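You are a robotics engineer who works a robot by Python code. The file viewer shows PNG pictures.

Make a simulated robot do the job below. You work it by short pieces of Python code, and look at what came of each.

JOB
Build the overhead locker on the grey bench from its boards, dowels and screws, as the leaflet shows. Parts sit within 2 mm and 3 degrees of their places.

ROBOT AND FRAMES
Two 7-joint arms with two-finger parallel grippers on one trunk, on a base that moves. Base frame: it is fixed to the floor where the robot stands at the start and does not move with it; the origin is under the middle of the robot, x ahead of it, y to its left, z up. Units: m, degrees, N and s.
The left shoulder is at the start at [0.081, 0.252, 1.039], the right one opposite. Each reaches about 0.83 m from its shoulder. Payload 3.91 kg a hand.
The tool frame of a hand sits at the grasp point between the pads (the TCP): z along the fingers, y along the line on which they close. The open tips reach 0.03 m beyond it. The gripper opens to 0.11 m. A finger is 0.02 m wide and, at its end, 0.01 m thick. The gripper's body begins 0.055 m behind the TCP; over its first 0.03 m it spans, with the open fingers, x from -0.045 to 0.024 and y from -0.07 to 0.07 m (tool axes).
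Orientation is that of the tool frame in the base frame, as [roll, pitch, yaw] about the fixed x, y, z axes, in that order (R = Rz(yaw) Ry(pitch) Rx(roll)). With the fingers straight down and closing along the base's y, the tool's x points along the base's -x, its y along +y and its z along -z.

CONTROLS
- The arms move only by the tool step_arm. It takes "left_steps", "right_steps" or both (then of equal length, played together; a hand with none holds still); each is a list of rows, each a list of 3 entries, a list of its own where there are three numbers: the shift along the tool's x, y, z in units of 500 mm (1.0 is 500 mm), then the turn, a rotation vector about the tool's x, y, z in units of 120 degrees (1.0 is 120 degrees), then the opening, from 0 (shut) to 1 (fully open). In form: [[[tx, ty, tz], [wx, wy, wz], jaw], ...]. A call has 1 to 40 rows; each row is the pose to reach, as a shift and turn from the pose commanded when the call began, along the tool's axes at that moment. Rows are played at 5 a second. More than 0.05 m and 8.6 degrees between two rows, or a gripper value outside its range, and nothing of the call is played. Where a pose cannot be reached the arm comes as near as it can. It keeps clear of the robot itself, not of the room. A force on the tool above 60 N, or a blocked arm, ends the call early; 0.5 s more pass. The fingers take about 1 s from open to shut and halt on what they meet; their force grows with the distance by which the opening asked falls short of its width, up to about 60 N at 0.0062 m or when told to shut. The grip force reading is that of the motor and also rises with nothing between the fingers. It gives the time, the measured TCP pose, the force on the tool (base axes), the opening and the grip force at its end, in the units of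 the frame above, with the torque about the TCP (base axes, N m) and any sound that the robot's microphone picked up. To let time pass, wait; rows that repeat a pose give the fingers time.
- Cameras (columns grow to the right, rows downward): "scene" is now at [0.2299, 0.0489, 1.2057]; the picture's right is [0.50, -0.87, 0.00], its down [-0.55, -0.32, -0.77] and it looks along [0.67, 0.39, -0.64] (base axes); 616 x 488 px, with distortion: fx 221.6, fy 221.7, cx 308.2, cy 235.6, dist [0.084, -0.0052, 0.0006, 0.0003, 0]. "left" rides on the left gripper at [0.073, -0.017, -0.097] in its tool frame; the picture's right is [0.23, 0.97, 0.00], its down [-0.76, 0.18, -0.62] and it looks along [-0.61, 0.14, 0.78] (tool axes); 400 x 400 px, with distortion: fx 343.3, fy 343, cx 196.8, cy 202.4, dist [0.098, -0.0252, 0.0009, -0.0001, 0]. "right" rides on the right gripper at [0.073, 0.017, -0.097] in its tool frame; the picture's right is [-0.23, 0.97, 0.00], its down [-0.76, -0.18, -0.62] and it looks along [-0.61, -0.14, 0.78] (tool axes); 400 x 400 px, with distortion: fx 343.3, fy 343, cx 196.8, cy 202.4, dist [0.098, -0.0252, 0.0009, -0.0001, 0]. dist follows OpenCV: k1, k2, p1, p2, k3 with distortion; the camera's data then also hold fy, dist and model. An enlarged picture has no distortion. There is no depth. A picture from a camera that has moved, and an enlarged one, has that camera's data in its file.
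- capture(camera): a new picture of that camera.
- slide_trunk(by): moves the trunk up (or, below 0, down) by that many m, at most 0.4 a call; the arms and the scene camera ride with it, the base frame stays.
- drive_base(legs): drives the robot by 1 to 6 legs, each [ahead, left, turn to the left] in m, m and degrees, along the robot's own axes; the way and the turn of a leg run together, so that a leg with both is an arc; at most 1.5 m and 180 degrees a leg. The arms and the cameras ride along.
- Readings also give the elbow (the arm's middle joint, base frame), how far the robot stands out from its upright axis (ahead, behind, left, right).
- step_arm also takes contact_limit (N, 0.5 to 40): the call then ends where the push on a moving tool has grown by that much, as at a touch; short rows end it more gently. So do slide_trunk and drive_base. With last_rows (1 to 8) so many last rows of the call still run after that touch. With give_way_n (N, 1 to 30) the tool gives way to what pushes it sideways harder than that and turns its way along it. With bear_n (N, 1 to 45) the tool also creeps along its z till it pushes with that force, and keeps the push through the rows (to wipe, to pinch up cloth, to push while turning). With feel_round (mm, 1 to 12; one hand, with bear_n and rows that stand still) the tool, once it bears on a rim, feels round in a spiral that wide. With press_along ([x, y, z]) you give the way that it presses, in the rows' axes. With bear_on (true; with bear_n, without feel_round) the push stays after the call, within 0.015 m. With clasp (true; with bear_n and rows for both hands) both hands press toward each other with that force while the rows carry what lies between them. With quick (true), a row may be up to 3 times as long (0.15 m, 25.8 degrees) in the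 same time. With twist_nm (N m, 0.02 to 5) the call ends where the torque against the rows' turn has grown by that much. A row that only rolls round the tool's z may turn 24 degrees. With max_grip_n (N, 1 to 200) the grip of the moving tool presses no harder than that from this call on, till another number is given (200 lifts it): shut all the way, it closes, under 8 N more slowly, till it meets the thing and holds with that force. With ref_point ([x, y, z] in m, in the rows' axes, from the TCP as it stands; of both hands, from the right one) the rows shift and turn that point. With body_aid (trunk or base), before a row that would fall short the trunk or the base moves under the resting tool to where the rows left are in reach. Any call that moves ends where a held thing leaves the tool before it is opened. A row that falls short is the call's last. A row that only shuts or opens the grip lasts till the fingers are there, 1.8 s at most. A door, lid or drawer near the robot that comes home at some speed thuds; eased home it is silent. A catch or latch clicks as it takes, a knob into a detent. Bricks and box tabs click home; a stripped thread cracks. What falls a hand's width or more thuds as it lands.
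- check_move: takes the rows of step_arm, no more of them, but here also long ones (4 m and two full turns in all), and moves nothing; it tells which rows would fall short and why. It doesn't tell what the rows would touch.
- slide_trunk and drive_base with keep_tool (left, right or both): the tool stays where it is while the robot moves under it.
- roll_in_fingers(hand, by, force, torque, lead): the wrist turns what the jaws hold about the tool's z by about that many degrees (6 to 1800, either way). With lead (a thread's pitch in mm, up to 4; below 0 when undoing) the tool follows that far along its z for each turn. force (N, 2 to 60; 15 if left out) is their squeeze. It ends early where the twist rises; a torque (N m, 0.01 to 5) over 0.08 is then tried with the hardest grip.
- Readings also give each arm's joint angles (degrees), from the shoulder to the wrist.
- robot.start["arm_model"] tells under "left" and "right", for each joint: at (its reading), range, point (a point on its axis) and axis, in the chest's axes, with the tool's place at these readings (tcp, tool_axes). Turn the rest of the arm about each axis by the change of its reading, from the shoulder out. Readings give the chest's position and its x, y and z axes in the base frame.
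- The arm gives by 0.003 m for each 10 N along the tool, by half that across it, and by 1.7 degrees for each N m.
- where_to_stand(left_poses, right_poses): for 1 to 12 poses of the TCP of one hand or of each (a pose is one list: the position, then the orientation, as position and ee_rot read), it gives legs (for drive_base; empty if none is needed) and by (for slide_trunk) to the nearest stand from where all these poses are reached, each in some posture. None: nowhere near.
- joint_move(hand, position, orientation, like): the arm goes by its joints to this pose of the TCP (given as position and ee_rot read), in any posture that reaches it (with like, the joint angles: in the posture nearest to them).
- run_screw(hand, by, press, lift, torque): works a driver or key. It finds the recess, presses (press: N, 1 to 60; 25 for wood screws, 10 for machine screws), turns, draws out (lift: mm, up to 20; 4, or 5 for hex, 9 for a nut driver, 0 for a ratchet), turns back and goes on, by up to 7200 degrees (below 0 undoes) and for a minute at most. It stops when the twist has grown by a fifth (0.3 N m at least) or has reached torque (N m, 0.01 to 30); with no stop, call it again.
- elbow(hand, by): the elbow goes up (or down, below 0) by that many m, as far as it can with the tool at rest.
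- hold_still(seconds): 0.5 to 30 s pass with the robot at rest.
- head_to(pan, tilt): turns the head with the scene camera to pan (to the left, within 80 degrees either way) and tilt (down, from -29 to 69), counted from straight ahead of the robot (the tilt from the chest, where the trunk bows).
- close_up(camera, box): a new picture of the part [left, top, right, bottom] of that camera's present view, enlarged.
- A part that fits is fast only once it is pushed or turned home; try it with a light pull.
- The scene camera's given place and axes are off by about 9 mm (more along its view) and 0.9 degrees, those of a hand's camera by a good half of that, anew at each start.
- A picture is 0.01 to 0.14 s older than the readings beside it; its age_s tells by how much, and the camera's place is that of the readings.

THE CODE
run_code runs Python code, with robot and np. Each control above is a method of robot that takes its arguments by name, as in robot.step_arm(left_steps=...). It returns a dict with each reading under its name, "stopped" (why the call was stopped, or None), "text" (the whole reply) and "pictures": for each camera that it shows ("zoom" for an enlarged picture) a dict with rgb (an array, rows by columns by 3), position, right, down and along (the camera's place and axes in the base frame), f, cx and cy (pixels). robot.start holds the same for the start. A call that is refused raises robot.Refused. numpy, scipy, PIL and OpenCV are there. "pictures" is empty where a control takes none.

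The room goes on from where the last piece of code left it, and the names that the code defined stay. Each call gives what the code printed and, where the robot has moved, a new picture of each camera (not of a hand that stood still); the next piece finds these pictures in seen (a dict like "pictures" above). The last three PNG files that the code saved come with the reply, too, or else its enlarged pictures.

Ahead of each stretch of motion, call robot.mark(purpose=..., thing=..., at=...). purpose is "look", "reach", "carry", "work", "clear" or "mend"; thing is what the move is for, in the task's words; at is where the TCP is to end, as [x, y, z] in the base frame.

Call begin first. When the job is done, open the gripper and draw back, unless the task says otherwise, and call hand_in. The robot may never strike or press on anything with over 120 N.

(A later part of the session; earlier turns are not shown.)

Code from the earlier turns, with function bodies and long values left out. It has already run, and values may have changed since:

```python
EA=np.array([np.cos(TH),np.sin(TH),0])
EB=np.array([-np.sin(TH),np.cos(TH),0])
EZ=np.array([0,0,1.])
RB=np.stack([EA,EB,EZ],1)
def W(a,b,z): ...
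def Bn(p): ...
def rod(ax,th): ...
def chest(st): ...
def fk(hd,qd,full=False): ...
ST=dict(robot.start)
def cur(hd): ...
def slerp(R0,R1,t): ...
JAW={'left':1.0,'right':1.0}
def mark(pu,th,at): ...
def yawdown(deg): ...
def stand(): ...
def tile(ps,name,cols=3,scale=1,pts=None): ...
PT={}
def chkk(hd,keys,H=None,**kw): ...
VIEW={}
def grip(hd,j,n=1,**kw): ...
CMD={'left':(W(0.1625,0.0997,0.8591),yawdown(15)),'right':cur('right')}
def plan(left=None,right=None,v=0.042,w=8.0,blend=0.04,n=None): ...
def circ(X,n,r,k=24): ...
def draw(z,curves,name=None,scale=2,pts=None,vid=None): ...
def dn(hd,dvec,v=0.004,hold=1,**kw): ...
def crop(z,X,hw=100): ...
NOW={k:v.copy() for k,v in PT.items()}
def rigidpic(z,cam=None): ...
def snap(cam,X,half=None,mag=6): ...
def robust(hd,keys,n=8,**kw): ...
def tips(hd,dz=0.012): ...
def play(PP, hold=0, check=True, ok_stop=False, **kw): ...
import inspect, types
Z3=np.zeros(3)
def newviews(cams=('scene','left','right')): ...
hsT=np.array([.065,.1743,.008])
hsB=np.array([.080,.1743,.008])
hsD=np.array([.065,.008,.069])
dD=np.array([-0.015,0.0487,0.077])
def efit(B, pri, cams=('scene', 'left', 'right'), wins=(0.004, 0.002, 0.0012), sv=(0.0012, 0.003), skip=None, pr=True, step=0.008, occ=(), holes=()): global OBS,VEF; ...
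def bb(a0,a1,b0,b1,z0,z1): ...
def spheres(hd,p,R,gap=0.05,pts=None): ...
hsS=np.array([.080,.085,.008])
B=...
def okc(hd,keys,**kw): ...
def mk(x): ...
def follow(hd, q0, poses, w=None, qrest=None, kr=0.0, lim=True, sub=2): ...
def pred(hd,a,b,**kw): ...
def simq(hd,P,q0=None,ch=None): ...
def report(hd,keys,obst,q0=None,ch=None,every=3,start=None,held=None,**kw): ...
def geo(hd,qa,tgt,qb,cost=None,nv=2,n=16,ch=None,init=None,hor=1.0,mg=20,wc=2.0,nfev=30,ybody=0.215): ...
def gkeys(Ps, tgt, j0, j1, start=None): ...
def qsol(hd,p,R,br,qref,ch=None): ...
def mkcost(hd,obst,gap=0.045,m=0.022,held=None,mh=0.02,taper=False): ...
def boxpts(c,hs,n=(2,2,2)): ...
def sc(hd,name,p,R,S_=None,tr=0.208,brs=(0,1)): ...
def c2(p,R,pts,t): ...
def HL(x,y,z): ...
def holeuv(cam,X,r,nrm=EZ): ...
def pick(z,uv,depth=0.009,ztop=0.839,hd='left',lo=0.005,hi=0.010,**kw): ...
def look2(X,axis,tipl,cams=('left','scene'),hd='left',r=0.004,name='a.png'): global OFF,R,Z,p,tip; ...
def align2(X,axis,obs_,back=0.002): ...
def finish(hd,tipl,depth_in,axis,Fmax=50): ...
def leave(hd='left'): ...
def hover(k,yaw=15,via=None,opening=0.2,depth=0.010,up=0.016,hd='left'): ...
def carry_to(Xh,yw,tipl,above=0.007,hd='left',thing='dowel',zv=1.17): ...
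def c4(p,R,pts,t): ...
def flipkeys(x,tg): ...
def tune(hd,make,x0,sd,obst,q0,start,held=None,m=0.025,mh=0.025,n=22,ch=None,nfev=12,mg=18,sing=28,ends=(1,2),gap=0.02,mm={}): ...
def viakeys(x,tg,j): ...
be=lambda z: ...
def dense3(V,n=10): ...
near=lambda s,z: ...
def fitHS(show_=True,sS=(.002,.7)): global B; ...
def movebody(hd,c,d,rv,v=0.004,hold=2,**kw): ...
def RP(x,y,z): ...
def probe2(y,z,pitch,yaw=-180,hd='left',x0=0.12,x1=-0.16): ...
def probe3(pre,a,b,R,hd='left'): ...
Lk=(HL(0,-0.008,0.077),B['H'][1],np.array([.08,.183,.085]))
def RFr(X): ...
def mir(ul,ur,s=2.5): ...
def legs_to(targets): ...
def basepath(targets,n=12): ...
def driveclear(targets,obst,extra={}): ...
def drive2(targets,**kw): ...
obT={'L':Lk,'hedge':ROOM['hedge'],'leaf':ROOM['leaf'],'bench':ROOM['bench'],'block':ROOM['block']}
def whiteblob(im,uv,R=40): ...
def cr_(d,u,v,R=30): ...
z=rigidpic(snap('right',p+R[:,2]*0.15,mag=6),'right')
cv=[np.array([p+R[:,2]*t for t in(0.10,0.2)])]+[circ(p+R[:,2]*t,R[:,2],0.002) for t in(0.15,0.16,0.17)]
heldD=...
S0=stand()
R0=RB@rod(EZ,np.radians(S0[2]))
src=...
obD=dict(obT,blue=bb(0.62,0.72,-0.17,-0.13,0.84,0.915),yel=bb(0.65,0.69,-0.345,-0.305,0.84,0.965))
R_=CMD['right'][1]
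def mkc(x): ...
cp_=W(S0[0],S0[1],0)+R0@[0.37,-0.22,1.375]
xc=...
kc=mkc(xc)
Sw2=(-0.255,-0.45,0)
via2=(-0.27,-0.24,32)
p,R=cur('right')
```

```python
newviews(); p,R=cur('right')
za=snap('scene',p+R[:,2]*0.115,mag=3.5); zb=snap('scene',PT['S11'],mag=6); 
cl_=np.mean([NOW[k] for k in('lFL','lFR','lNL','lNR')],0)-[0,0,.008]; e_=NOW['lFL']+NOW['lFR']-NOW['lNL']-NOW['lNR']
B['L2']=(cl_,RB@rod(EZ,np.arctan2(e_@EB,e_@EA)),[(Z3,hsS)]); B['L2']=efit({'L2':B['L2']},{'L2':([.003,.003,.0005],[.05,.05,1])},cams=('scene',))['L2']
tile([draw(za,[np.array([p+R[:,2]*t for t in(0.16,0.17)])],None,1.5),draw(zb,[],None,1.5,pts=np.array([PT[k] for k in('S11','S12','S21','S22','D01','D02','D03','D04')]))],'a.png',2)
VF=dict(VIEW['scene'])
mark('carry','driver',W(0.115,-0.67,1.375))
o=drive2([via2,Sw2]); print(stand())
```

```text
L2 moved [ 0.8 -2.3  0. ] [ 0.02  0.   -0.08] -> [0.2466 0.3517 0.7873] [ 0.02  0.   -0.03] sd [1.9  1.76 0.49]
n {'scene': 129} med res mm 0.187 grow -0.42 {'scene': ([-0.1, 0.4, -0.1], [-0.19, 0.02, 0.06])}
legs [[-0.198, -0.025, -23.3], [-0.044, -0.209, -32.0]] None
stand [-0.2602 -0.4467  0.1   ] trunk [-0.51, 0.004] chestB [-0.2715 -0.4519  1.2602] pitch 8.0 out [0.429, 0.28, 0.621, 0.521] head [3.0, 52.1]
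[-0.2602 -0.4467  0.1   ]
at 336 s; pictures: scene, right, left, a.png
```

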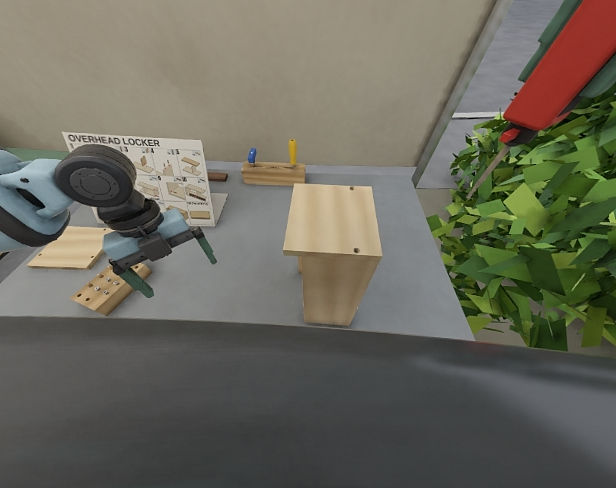

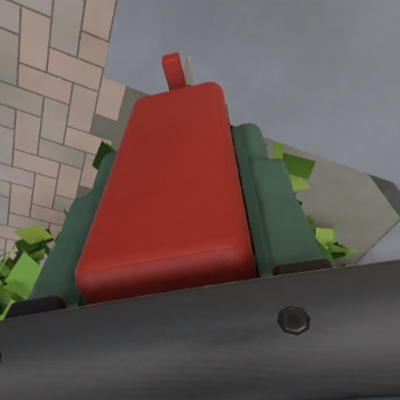

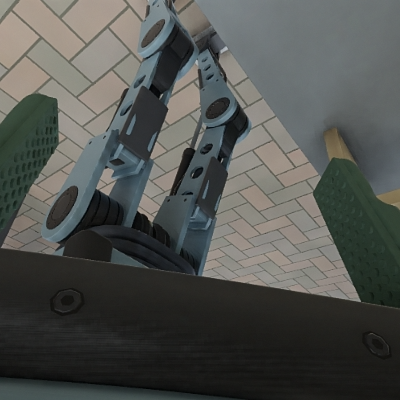

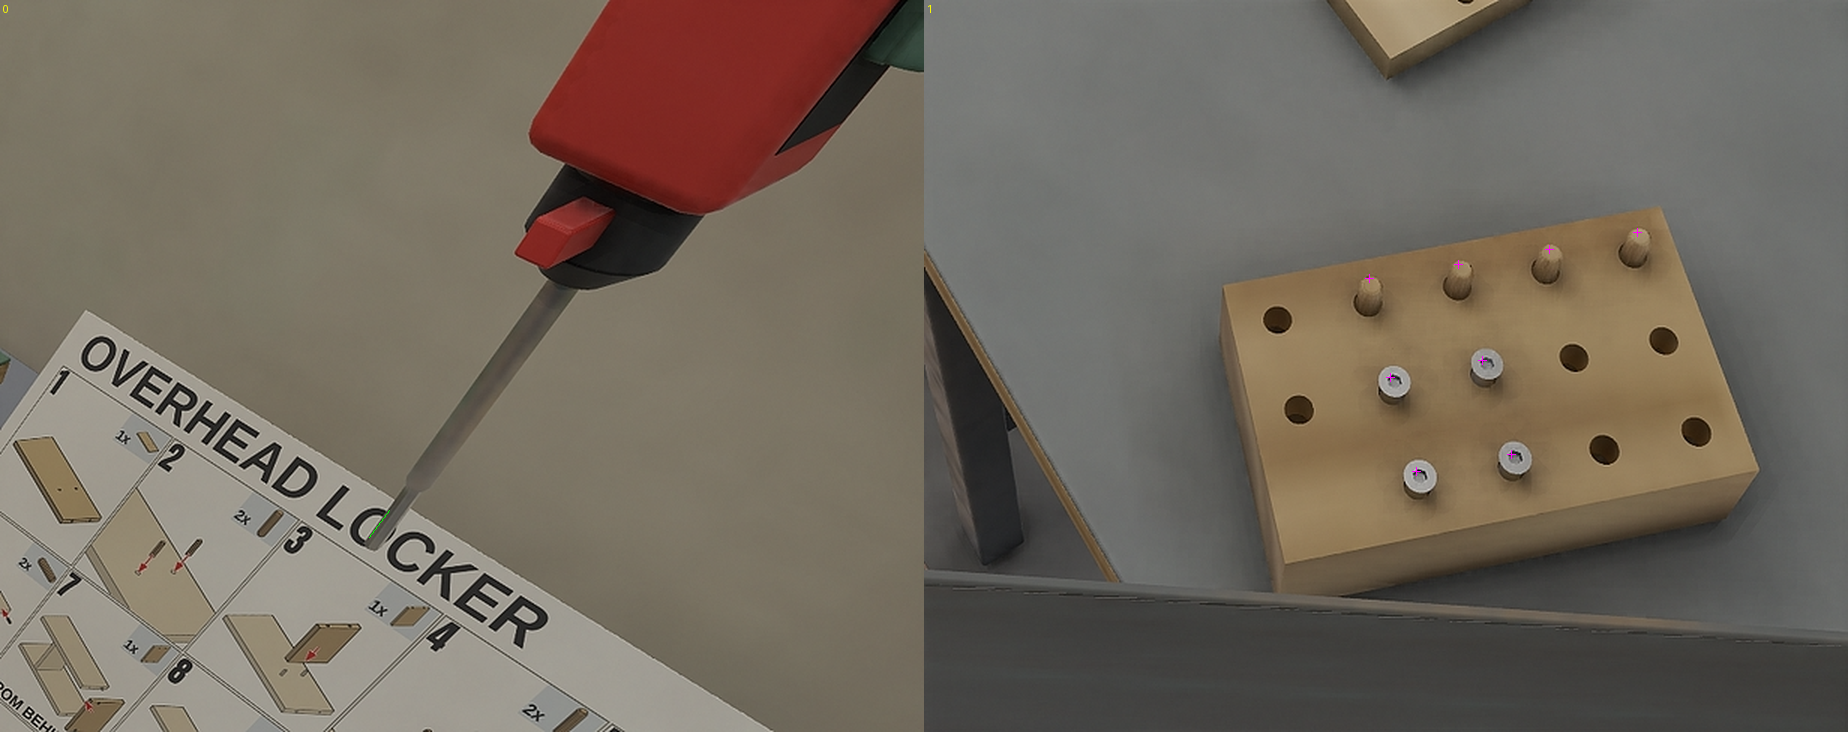

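```python
def hover(k,yaw=15,via=None,opening=0.2,depth=0.010,up=0.016,hd='left'):
    X=PT[k]; g=X+[0,0,0.030-depth]; R=yawdown(yaw)
    mark('reach','dowel' if k[0]=='D' else 'screw',g)
    keys=(via or [])+[(g+[0,0,0.06],R,opening,0.035),(g+[0,0,up],R,opening)]
    PP=plan(**{hd:keys}); loaded=np.linalg.norm(ST[hd+'_contact_force'])>12
    if loaded: assert all(abs(r[2]-JAW[hd])<0.005 for r in PP[hd][:6])
    o=play(PP,hold=1,**({'loaded_ok':True} if loaded else {})); newviews((hd,))
    z=rigidpic(snap(hd,X,mag=3),hd); draw(z,([circ(X,EZ,0.003),circ(X-[0,0,.002],EZ,0.004)] if k[0]=='D' else [circ(X,EZ,0.005),circ(X*[1,1,0]+[0,0,0.826],EZ,0.0045)])+tips(hd,0),'a.png',2); return g,z
g,z=hover('S21',yaw=5,via=[(W(0.06,0.0,1.0),yawdown(-65),0.5,0.1)],depth=0.006,up=0.014)
```

```text
t 340.6 stopped: None
left B [0.0746 0.1332 0.8726] rpyB [-180.    -0.1 -174.7] F [-0.4  1.2  0.5] T [ 0.   -0.01 -0.01] gap 0.0222 gf 0.0 q [61.9, 83.1, -84.1, 87.9, 86.5, -60.0, 11.0] elb [-0.191  0.128  1.218]
left joints allow a turn about the tool's z of: [180.0, -160.0]|stops so far: 1, the hardest at 118 N
 err mm [-1.   2.8  0.2] deg [-0.01  0.1   0.3 ]
at 341 s; pictures: scene, left, a.png
```

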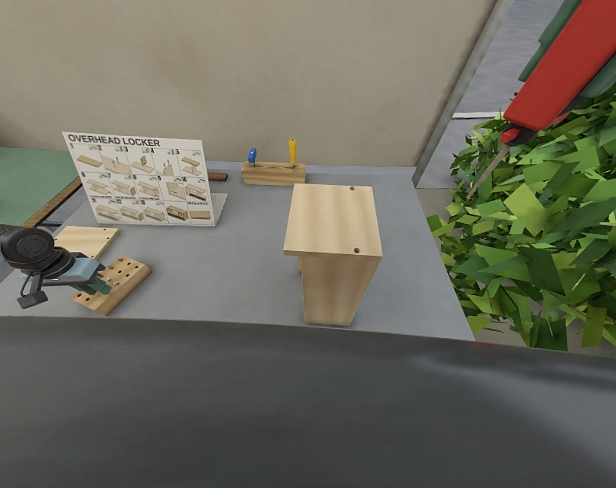

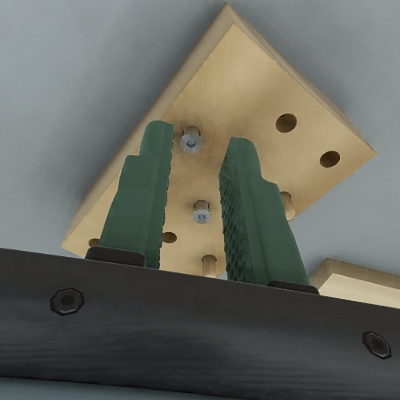

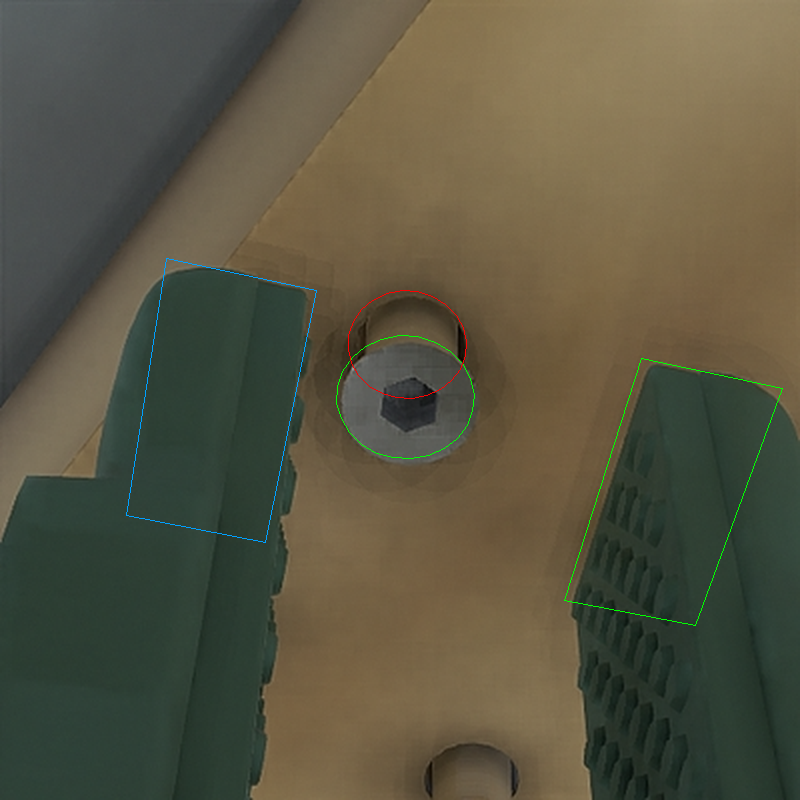

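```python
topl=pick(z,(409,403),depth=0.006,ztop=0.8345,lo=0.006,hi=0.0115,max_grip_n=35)
mark('carry','screw',cur('left')[0]+[0,0,0.07])
o=dn('left',[0,0,0.07],v=0.018,hold=0)
newviews(); p,R=cur('left'); Xs=p+R@topl; cv=[circ(Xs+R[:,2]*t,R[:,2],0.0035) for t in(0.03,0.04,0.05)]
tile([draw(rigidpic(snap('left',Xs+R[:,2]*0.025,mag=4),'left'),cv,None,2),draw(crop(snap('scene',Xs+R[:,2]*0.025),Xs+R[:,2]*0.025,100),cv,None,4)],'a.png',2)
```

```text
top at [0.0759 0.1307 0.8345]
t 341.7 stopped: None
left B [0.0746 0.1295 0.8576] rpyB [-180.    -0.1 -174.7] F [0.  0.2 0.1] T [-0.01 -0.02  0.01] gap 0.0222 gf 0.1 q [60.6, 81.5, -84.6, 86.5, 86.1, -58.2, 11.2] elb [-0.185  0.127  1.21 ]
left joints allow a turn about the tool's z of: [180.0, -160.0]|stops so far: 1, the hardest at 118 N
 err mm [-2.3  1.6 -0.7] deg [-0.01  0.1   0.3 ]
   left over [1.3 1.2 0.9]
t 342.8 stopped: None
left B [0.0747 0.1295 0.8576] rpyB [ 179.9   -0.1 -174.7] F [-0.3 -0.4 -1.1] T [-0.01 -0.03 -0.01] gap 0.0086 gf 41.3 q [60.6, 81.4, -84.6, 86.4, 86.0, -58.3, 11.3] elb [-0.185  0.127  1.21 ]
left joints allow a turn about the tool's z of: [180.0, -160.0]|stops so far: 1, the hardest at 118 N
top in tool [-0.0013  0.      0.0231]
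t 344.7 stopped: None
left B [0.0757 0.129  0.9286] rpyB [ 179.9   -0.1 -174.7] F [ 0.5 -0.5  0.9] T [ 0.04 -0.    0.02] gap 0.0086 gf 41.4 q [64.8, 87.2, -79.4, 93.4, 86.9, -67.7, 12.1] elb [-0.209  0.134  1.241]
left joints allow a turn about the tool's z of: [180.0, -160.0]|stops so far: 1, the hardest at 118 N
 err mm [-1.2  1.2  0.3] deg [0.09 0.11 0.3 ]
at 345 s; pictures: scene, left, a.png
```

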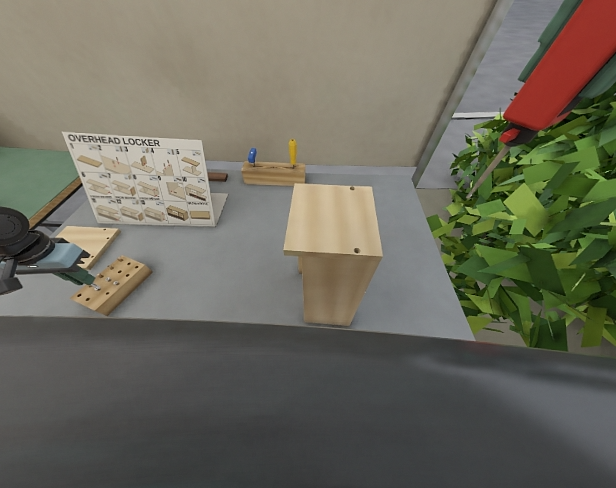

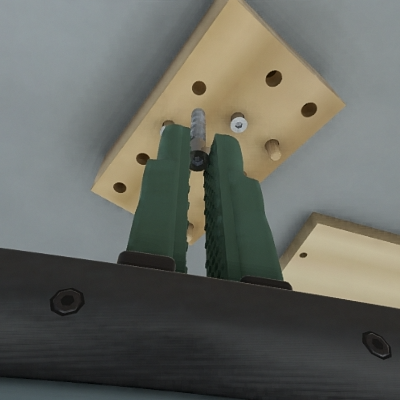

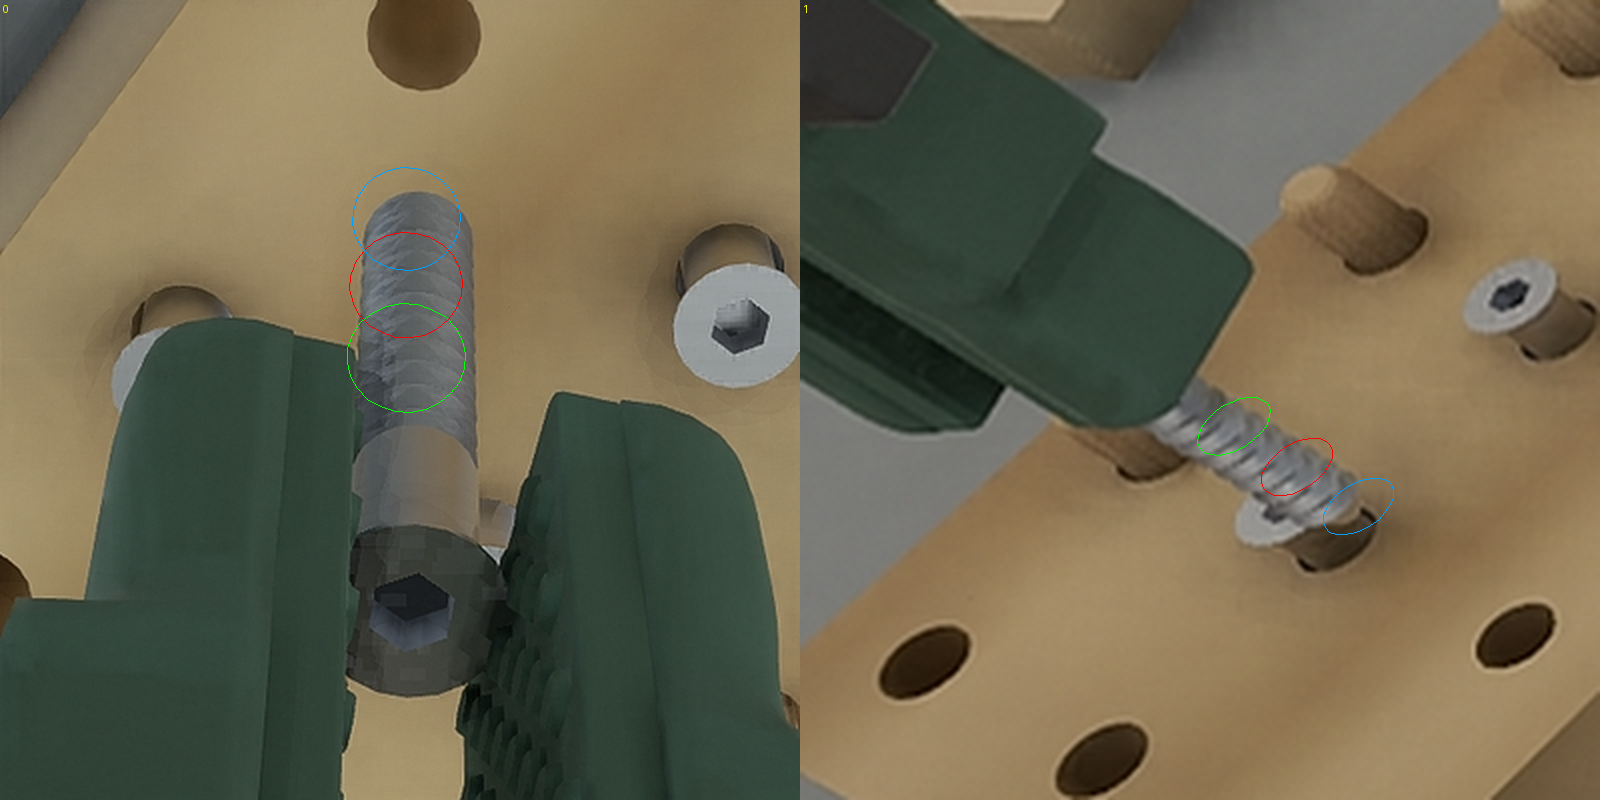

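```python
parts=[(Z3,hsB),(dD,hsD),(np.array([-0.015,0,0.154]),hsT),(np.array([0,-0.1743-0.008,0.077]),np.array([.08,.008,.085]))]
B['H']=efit({'H':(B['H'][0],B['H'][1],parts)},{'H':([.002,.002,.0005],[.1,.1,.4])},cams=('scene',))['H']
SH={'far':HL(-0.04,-0.1903,0),'near':HL(-0.04,-0.1903,0.154)}
for k,X in SH.items():
    z_,m,Xm,dia=holeuv('scene',X,0.005); print(k,Bn(X).round(4),((Xm-X)@RB*1e3).round(1),round(dia*1e3,1))
def handgap(pl,Rl,pr,Rr,ql=None,qr=None,gl_=0.03,gr_=0.042,heldr=None):
    cp,cR=chest(ST)
    A_,ra=spheres('left',pl,Rl,gl_,None if ql is None else cp+fk('left',ql,True)[2]@cR.T); B_,rb=spheres('right',pr,Rr,gr_,None if qr is None else cp+fk('right',qr,True)[2]@cR.T)
    if heldr is not None: B_=np.vstack([B_,pr+heldr@Rr.T]); rb=np.concatenate([rb,np.full(len(heldr),0.004)])
    return round(float((np.linalg.norm(A_[:,None]-B_[None],axis=2)-ra[:,None]-rb[None]).min()),3)
tips_=topl+[0,0,0.048]
pr,Rr=cur('right'); print(Bn(pr))
for k,X in SH.items():
    R=yawdown(-85); tg=X+[0,0,0.007]-R@tips_; ks=[(W(0.11,-0.12,1.2),yawdown(-45),0,0.1),(tg+[0,0,0.02]+EB*0.07,R,0,0.04),(tg,R,0)]
    Q=report('left',ks,{'L':Lk},every=0); print(k,Q[-1].round(),[handgap(tg,R,pr-EB*d_,Rr,Q[-1],ST['right_joint angles'],heldr=heldD) for d_ in(0,0.03,0.05)],chkk('left',ks))
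```

```text
H moved [-0.2 -0.4  0.1] [ 0.01  0.03 -0.  ] -> [ 0.1952 -0.4709  0.9531] [-90.02  -0.01  89.53] sd [1.26 1.31 0.48]
n {'scene': 201} med res mm 0.08 grow -0.19 {'scene': ([0.1, 0.1, -0.8], [0.02, -0.0, 0.02])}
far [ 0.1948 -0.5109  1.1434] [-1.7  1.   0. ] 9.8
near [ 0.0408 -0.5096  1.1434] [-1.1  0.8  0. ] 8.5
[ 0.1109 -0.6705  1.3731]
rows 21 margin 0.0 maxstep 7.0 maxerr 0.0 {'L': (0.046, 20)}
far [ 105.   -3.  -72.   68.   90. -109.  -13.] [0.064, 0.087, 0.1] every row is in reach
rows 21 margin 1.0 maxstep 7.0 maxerr 0.0 {'L': (0.046, 20)}
near [ 105.    1.  -70.  101.  101. -109.   18.] [0.026, 0.05, 0.067] every row is in reach
at 345 s; pictures: scene, 1378_zoom.png, 1379_zoom.png, 1380_zoom.png
```

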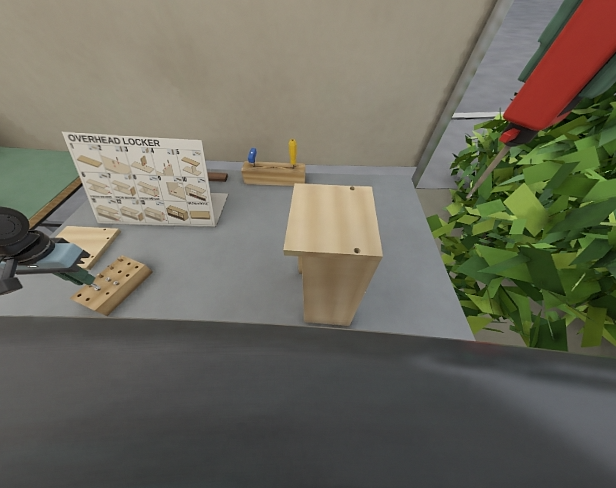

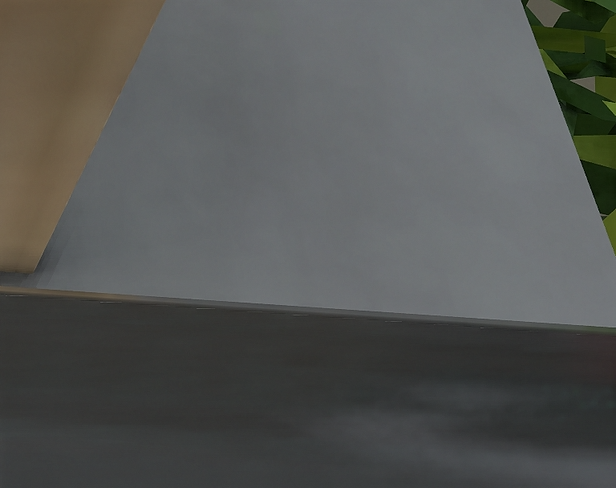

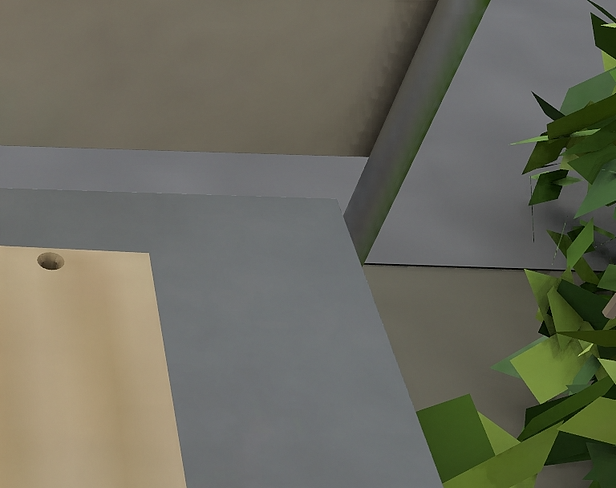

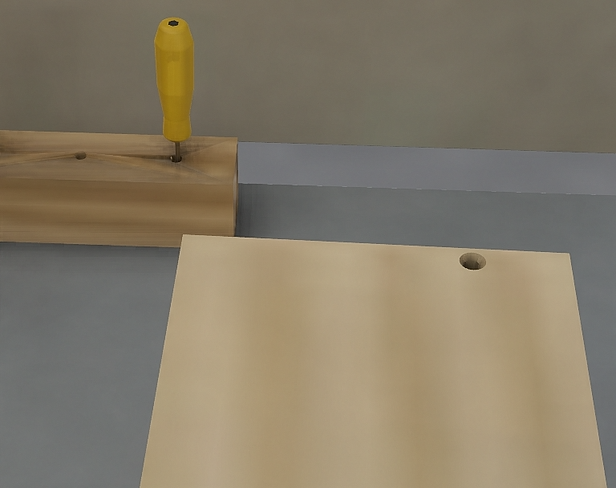

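```python
def carry_screw(X,tipl,yw=-85,above=0.006,pre=[]):
    R=yawdown(yw); tg=X+[0,0,above]-R@tipl
    ks=pre+[(W(0.5*(Bn(tg)[0]+0.07),-0.14,1.19),slerp(CMD['left'][1],R,0.55),0,0.1),(tg+[0,0,0.025]+EB*0.12,R,0,0.04),(tg+[0,0,0.014]+EB*0.004,R,0,0.01),(tg,R,0)]
    mark('carry','screw',tg); return play(plan(left=ks),hold=2)
tipl=tips_; Xh=SH['far']
o=carry_screw(Xh,tipl)
look2(Xh,-EZ,tipl,r=0.0035)
```

```text
t 349.4 stopped: None
left B [ 0.1932 -0.5087  1.219 ] rpyB [180.   -0.1  95.4] F [-0.2  0.6 -0.1] T [ 0.02 -0.01  0.01] gap 0.0086 gf 41.4 q [115.0, -0.7, -86.7, 68.4, 104.6, -99.0, -13.9] elb [ 0.064 -0.233  1.357]
left joints allow a turn about the tool's z of: [160.0, -200.0]|stops so far: 1, the hardest at 118 N
 err mm [-1.5  1.  -1.5] deg [0.1  0.01 0.4 ]
at 349 s; pictures: scene, left, a.png
```

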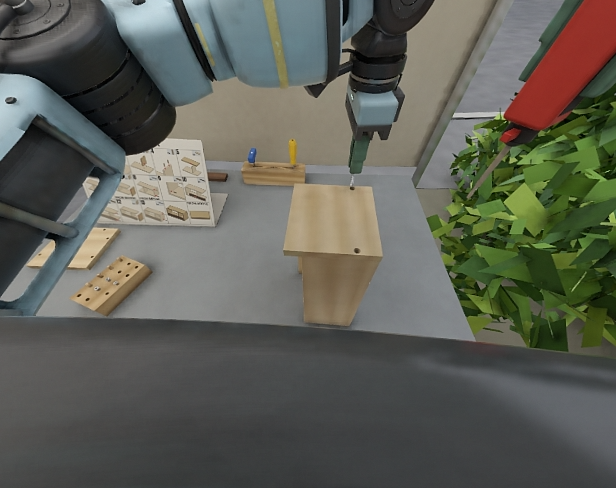

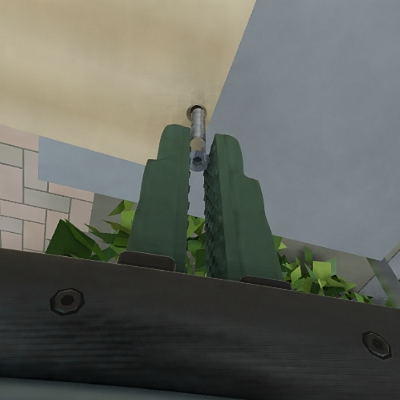

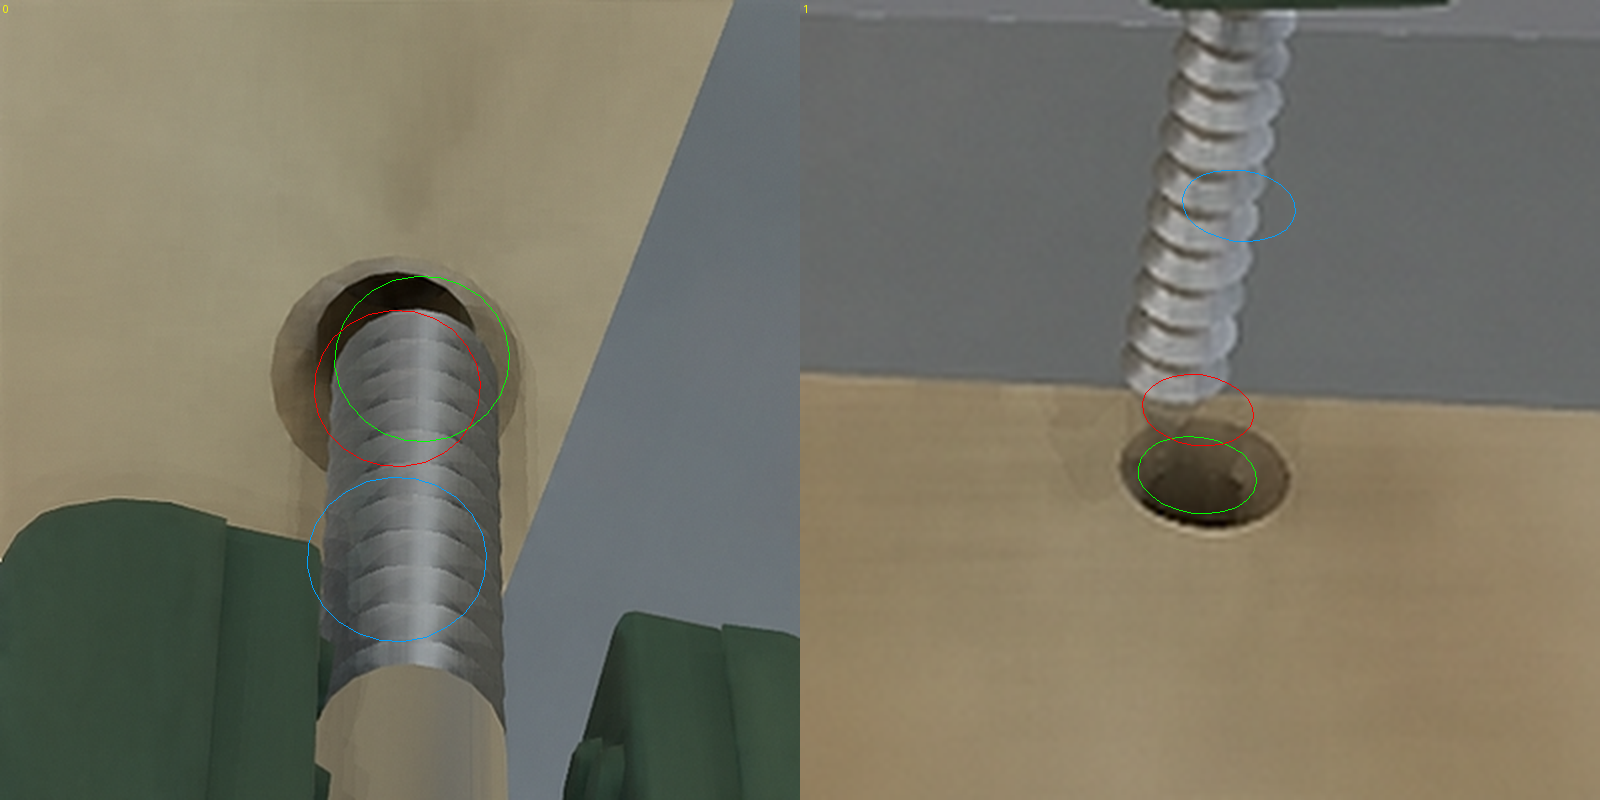

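```python
d,dep=align2(Xh,-EZ,{'left':((397,372),(414,400)),'scene':((1205,477),(1177,372))},back=0.0045)
def setscrew(d,dep,hd='left'):
    p0=cur(hd)[0].copy(); mouth=p0+d-EZ*(dep+0.002); mark('work','screw',mouth-EZ*0.016)
    err=p0-CMD[hd][0]
    o=play(plan(**{hd:[(mouth+EZ*0.001-0.6*err,None)]},v=0.004),hold=1,check=False); e=cur(hd)[0]-mouth; print('at mouth',(e@RB*1e3).round(1))
    e[2]=0
    o=play(plan(**{hd:[(CMD[hd][0]-0.6*e-EZ*0.024,None)]},v=0.004),hold=0,check=False,ok_stop=True,contact_limit=4); JAW[hd]=0
    print('in',((cur(hd)[0]-mouth)@RB*1e3).round(1)); return o
o=setscrew(d,dep)
```

```text
left [ 0.17 -2.78  0.  ]
  scene [ 0.77 -3.24  0.  ]
lateral [ 0.29 -3.14  0.  ] to mouth 4.5
t 350.1 stopped: None
left B [ 0.1934 -0.5108  1.2145] rpyB [180.   -0.1  95.4] F [-0.6 -0.4 -0.3] T [-0.    0.01  0.02] gap 0.0086 gf 40.5 q [114.5, -0.8, -86.9, 68.7, 104.3, -98.5, -13.6] elb [ 0.069 -0.23   1.352]
left joints allow a turn about the tool's z of: [160.0, -190.0]|stops so far: 1, the hardest at 118 N
 err mm [-1.   1.6  0.1] deg [0.1  0.01 0.4 ]
at mouth [-0.1  1.   2. ]
t 352.1 stopped: stopped in row 8 (left hand): the force on the tool changed by as much as was asked; the commanded pose now lies on the row's line, as far along as the tool got
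left B [ 0.1935 -0.5104  1.1976] rpyB [-179.9   -0.1   95.4] F [-0.4 -1.  -0.2] T [-0.02  0.02  0.01] gap 0.0086 gf 41.2 q [112.8, -0.5, -87.4, 70.0, 102.9, -97.2, -13.0] elb [ 0.068 -0.233  1.34 ]
left joints allow a turn about the tool's z of: [160.0, -190.0]|stops so far: 1, the hardest at 118 N|stopped in row 8 (left hand): the force on the tool changed by as much as was asked; the commanded pose now lies on the row's line, as far along as the tool got
 err mm [-0.9  2.6  7.2] deg [0.09 0.11 0.4 ]
in [  0.    1.4 -14.9]
at 352 s; pictures: scene, left
```

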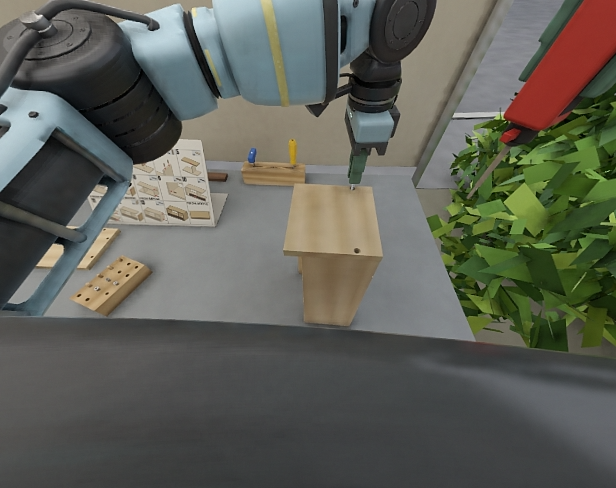

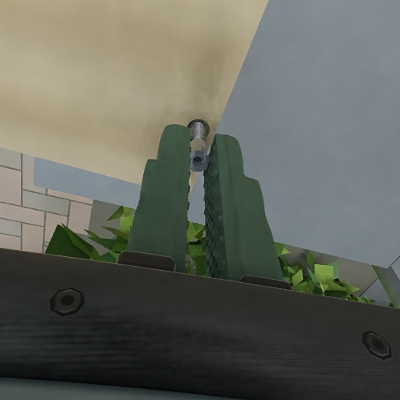

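```python
CMD['left']=(CMD['left'][0],yawdown(-85))
mark('clear','screw',cur('left')[0]+[0,0,0.03])
o=grip('left',0.2); assert not o['stopped']
p,R=CMD['left']
g,z=hover('S11',yaw=5,via=[(p+[0,0,0.028],R,0.2,0.012),(p+[0,0,0.03]+EB*0.12,R,0.2,0.05),(W(0.13,-0.15,1.18),slerp(R,yawdown(5),0.45),0.2,0.1)],depth=0.006,up=0.014)
newviews(('scene',)); Xh=SH['far']; draw(crop(snap('scene',Xh+EZ*0.015),Xh+EZ*0.015,100),[circ(Xh,EZ,.005),circ(Xh+[0,0,.03],EZ,.005)],'b.png',4);
```

```text
t 352.7 stopped: None
left B [ 0.1937 -0.5105  1.1974] rpyB [180.   -0.1  95.4] F [ 0.7 -0.4 -0.4] T [ 0.01 -0.01  0.01] gap 0.0215 gf 0.1 q [112.7, -0.5, -87.4, 70.0, 102.9, -97.2, -13.0] elb [ 0.068 -0.233  1.34 ]
left joints allow a turn about the tool's z of: [160.0, -190.0]|stops so far: 1, the hardest at 118 N
t 357.9 stopped: None
left B [0.0853 0.1578 0.8699] rpyB [ 179.8    0.  -174.7] F [ 0.  -0.3 -0.2] T [ 0.03  0.02 -0.02] gap 0.0215 gf 0.1 q [84.2, 80.5, -109.7, 80.8, 93.2, -56.6, 4.9] elb [-0.174  0.123  1.228]
left joints allow a turn about the tool's z of: [170.0, -160.0]|stops so far: 1, the hardest at 118 N
 err mm [-0.6 -1.  -2.1] deg [0.2  0.02 0.3 ]
at 358 s; pictures: scene, left, a.png, b.png
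```

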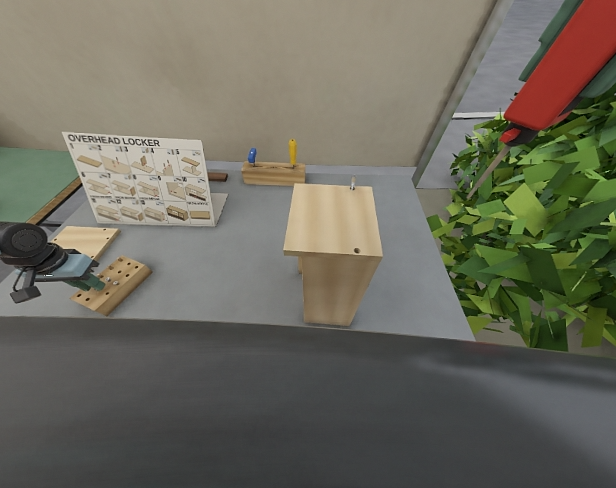

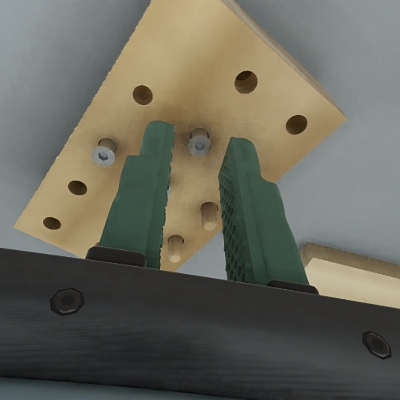

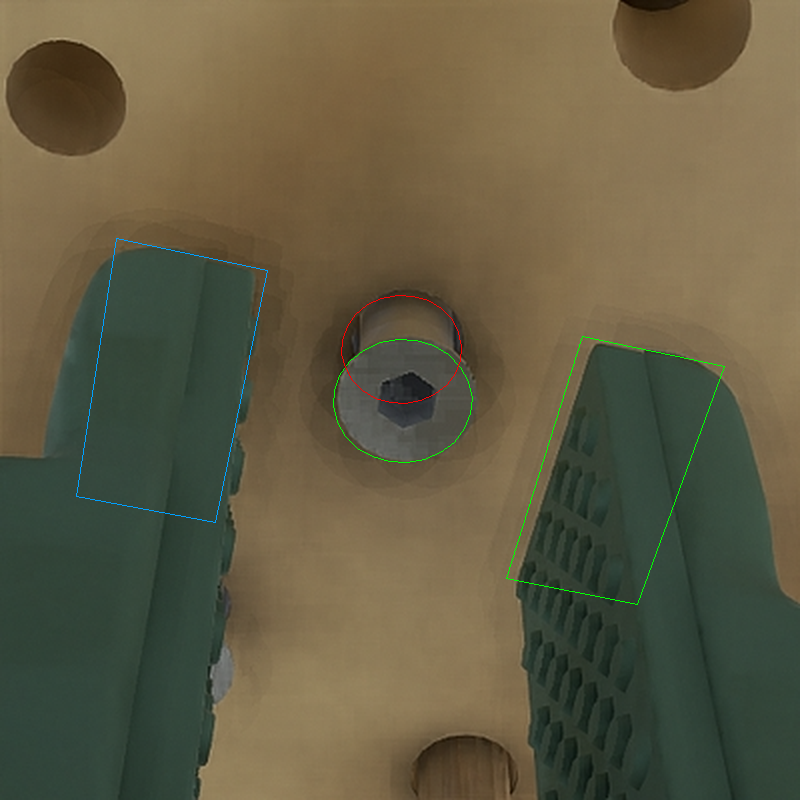

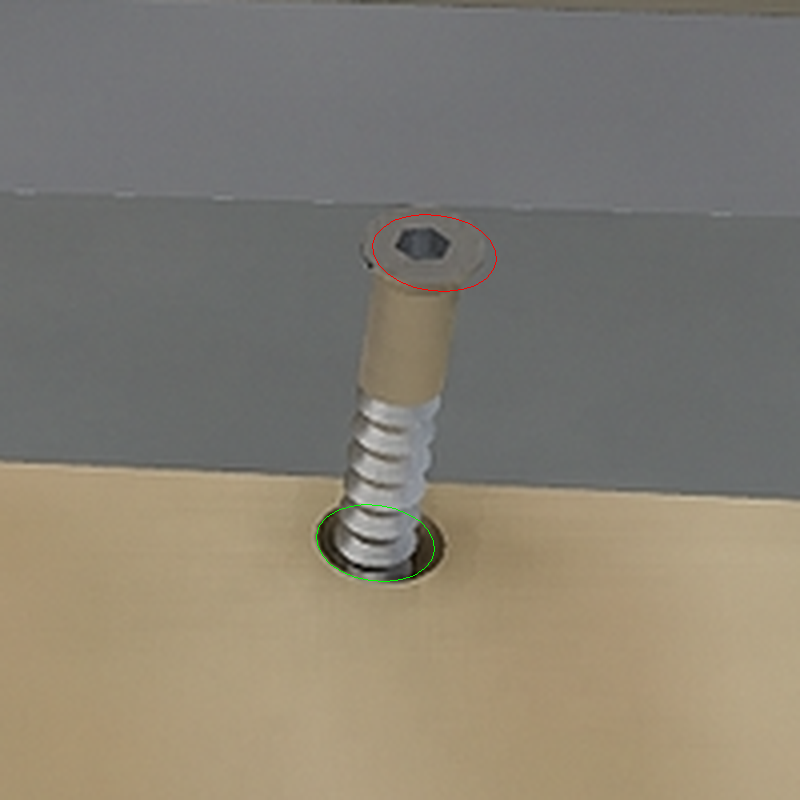

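```python
topl=pick(z,(406,399),depth=0.006,ztop=0.8345,lo=0.006,hi=0.0115,max_grip_n=35); tipl=topl+[0,0,0.046]
Xh=SH['near']; R=yawdown(-85); tg=Xh+[0,0,0.006]-R@tipl; p,R0=CMD['left']
ks=[(p+[0,0,0.075],R0,0,0.02),(W(0.07,-0.14,1.19),slerp(R0,R,0.55),0,0.1),(tg+[0,0,0.025]+EB*0.12,R,0,0.04),(tg+[0,0,0.014]+EB*0.004,R,0,0.01),(tg,R,0)]
mark('carry','screw',tg)
o=play(plan(left=ks,right=[(CMD['right'][0]-EB*0.035,None)],v=0.038),hold=2)
look2(Xh,-EZ,tipl,r=0.0035)
```

```text
top at [0.0853 0.1589 0.8345]
t 358.5 stopped: None
left B [0.0841 0.1587 0.8576] rpyB [ 179.8    0.  -174.7] F [ 0.9  0.8 -1. ] T [-0.03 -0.02 -0.05] gap 0.0215 gf 0.1 q [82.6, 79.5, -110.0, 79.3, 94.0, -54.8, 4.2] elb [-0.168  0.123  1.223]
left joints allow a turn about the tool's z of: [170.0, -160.0]|stops so far: 1, the hardest at 118 N
 err mm [-1.8 -1.3 -3. ] deg [0.2  0.02 0.3 ]
   left over [1.2 0.2 0.9]
t 359.7 stopped: None
left B [0.0844 0.1585 0.8578] rpyB [ 179.7    0.  -174.7] F [ 0.   0.  -0.1] T [ 0.06 -0.02  0.01] gap 0.0089 gf 41.4 q [82.6, 79.5, -110.0, 79.2, 94.0, -54.8, 4.2] elb [-0.168  0.123  1.223]
left joints allow a turn about the tool's z of: [170.0, -160.0]|stops so far: 1, the hardest at 118 N
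top in tool [-0.001   0.      0.0233]
t 365.3 stopped: None
left B [ 0.0419 -0.5094  1.2182] rpyB [179.9  -0.1  95.2] F [-0.4  0.4 -1.1] T [0.01 0.03 0.  ] gap 0.0088 gf 41.1 q [118.1, 4.4, -82.7, 101.4, 111.2, -94.3, 14.2] elb [ 0.06  -0.202  1.372]
right B [ 0.1115 -0.7058  1.3731] rpyB [-179.9    0.1  125.3] F [ 0.  -0.3 -3.2] T [ 0.02 -0.01 -0.01] gap 0.0416 gf 59.6 q [147.3, 45.0, -102.5, 95.5, -53.1, 109.3, -72.4] elb [-0.079 -0.917  1.446]
left joints allow a turn about the tool's z of: [190.0, -170.0]|right joints allow a turn about the tool's z of: [260.0, -100.0]|stops so far: 1, the hardest at 118 N
 err mm [ 1.2 -0.7 -0.5] deg [ 0.11 -0.09  0.2 ]
 err mm [ 0.1  1.7 -1.9] deg [0. 0. 0.]
at 365 s; pictures: scene, right, left, a.png
```

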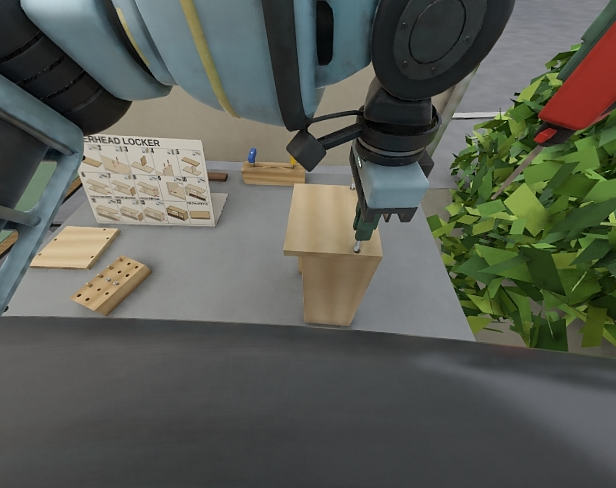

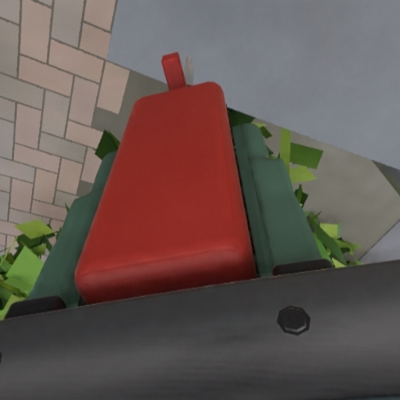

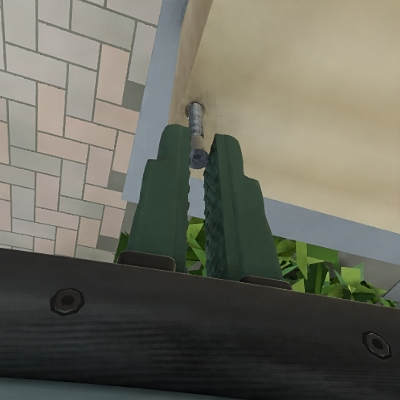

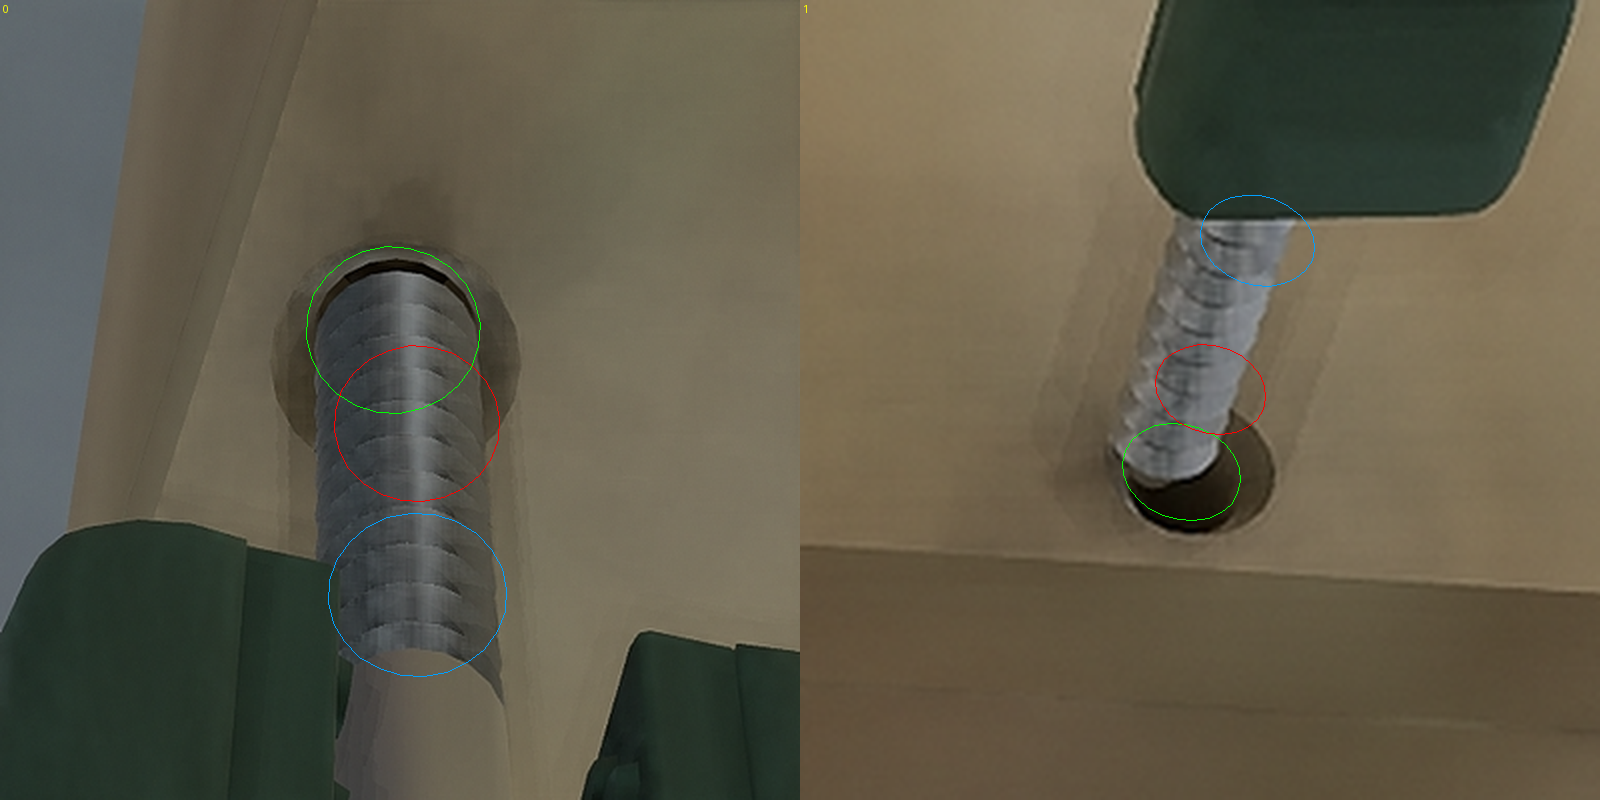

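```python
d,dep=align2(Xh,-EZ,{'left':((396,358),(397,352)),'scene':((1191,465),(1166,440))},back=-0.001)
o=setscrew(d,dep-0.003)
```

```text
left [ 0.62 -2.11  0.  ]
  scene [ 1.3  -2.48  0.  ]
lateral [ 0.69 -2.29  0.  ] to mouth 5.5
t 366.2 stopped: None
left B [ 0.0414 -0.511   1.2152] rpyB [179.9  -0.   95.2] F [-0.5 -0.   0. ] T [0.01 0.   0.  ] gap 0.0088 gf 41.2 q [117.8, 4.0, -83.1, 101.1, 110.7, -94.0, 14.3] elb [ 0.061 -0.205  1.373]
left joints allow a turn about the tool's z of: [190.0, -170.0]|stops so far: 1, the hardest at 118 N
 err mm [-0.5  0.2  0.2] deg [ 0.01 -0.1   0.2 ]
at mouth [-1.2  0.6  1.5]
t 368.2 stopped: stopped in row 7 (left hand): the force on the tool changed by as much as was asked; the commanded pose now lies on the row's line, as far along as the tool got
left B [ 0.0424 -0.5122  1.1999] rpyB [179.9  -0.1  95.1] F [-0.6  0.4  0.5] T [ 0.05 -0.02  0.02] gap 0.0088 gf 41.2 q [117.2, 4.0, -84.7, 102.1, 109.7, -92.3, 14.6] elb [ 0.062 -0.205  1.363]
left joints allow a turn about the tool's z of: [190.0, -170.0]|stops so far: 1, the hardest at 118 N|stopped in row 7 (left hand): the force on the tool changed by as much as was asked; the commanded pose now lies on the row's line, as far along as the tool got
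 err mm [-0.2 -0.6  8.9] deg [ 0.11 -0.09  0.1 ]
in [ -0.2  -0.6 -13.8]
at 368 s; pictures: scene, left
```

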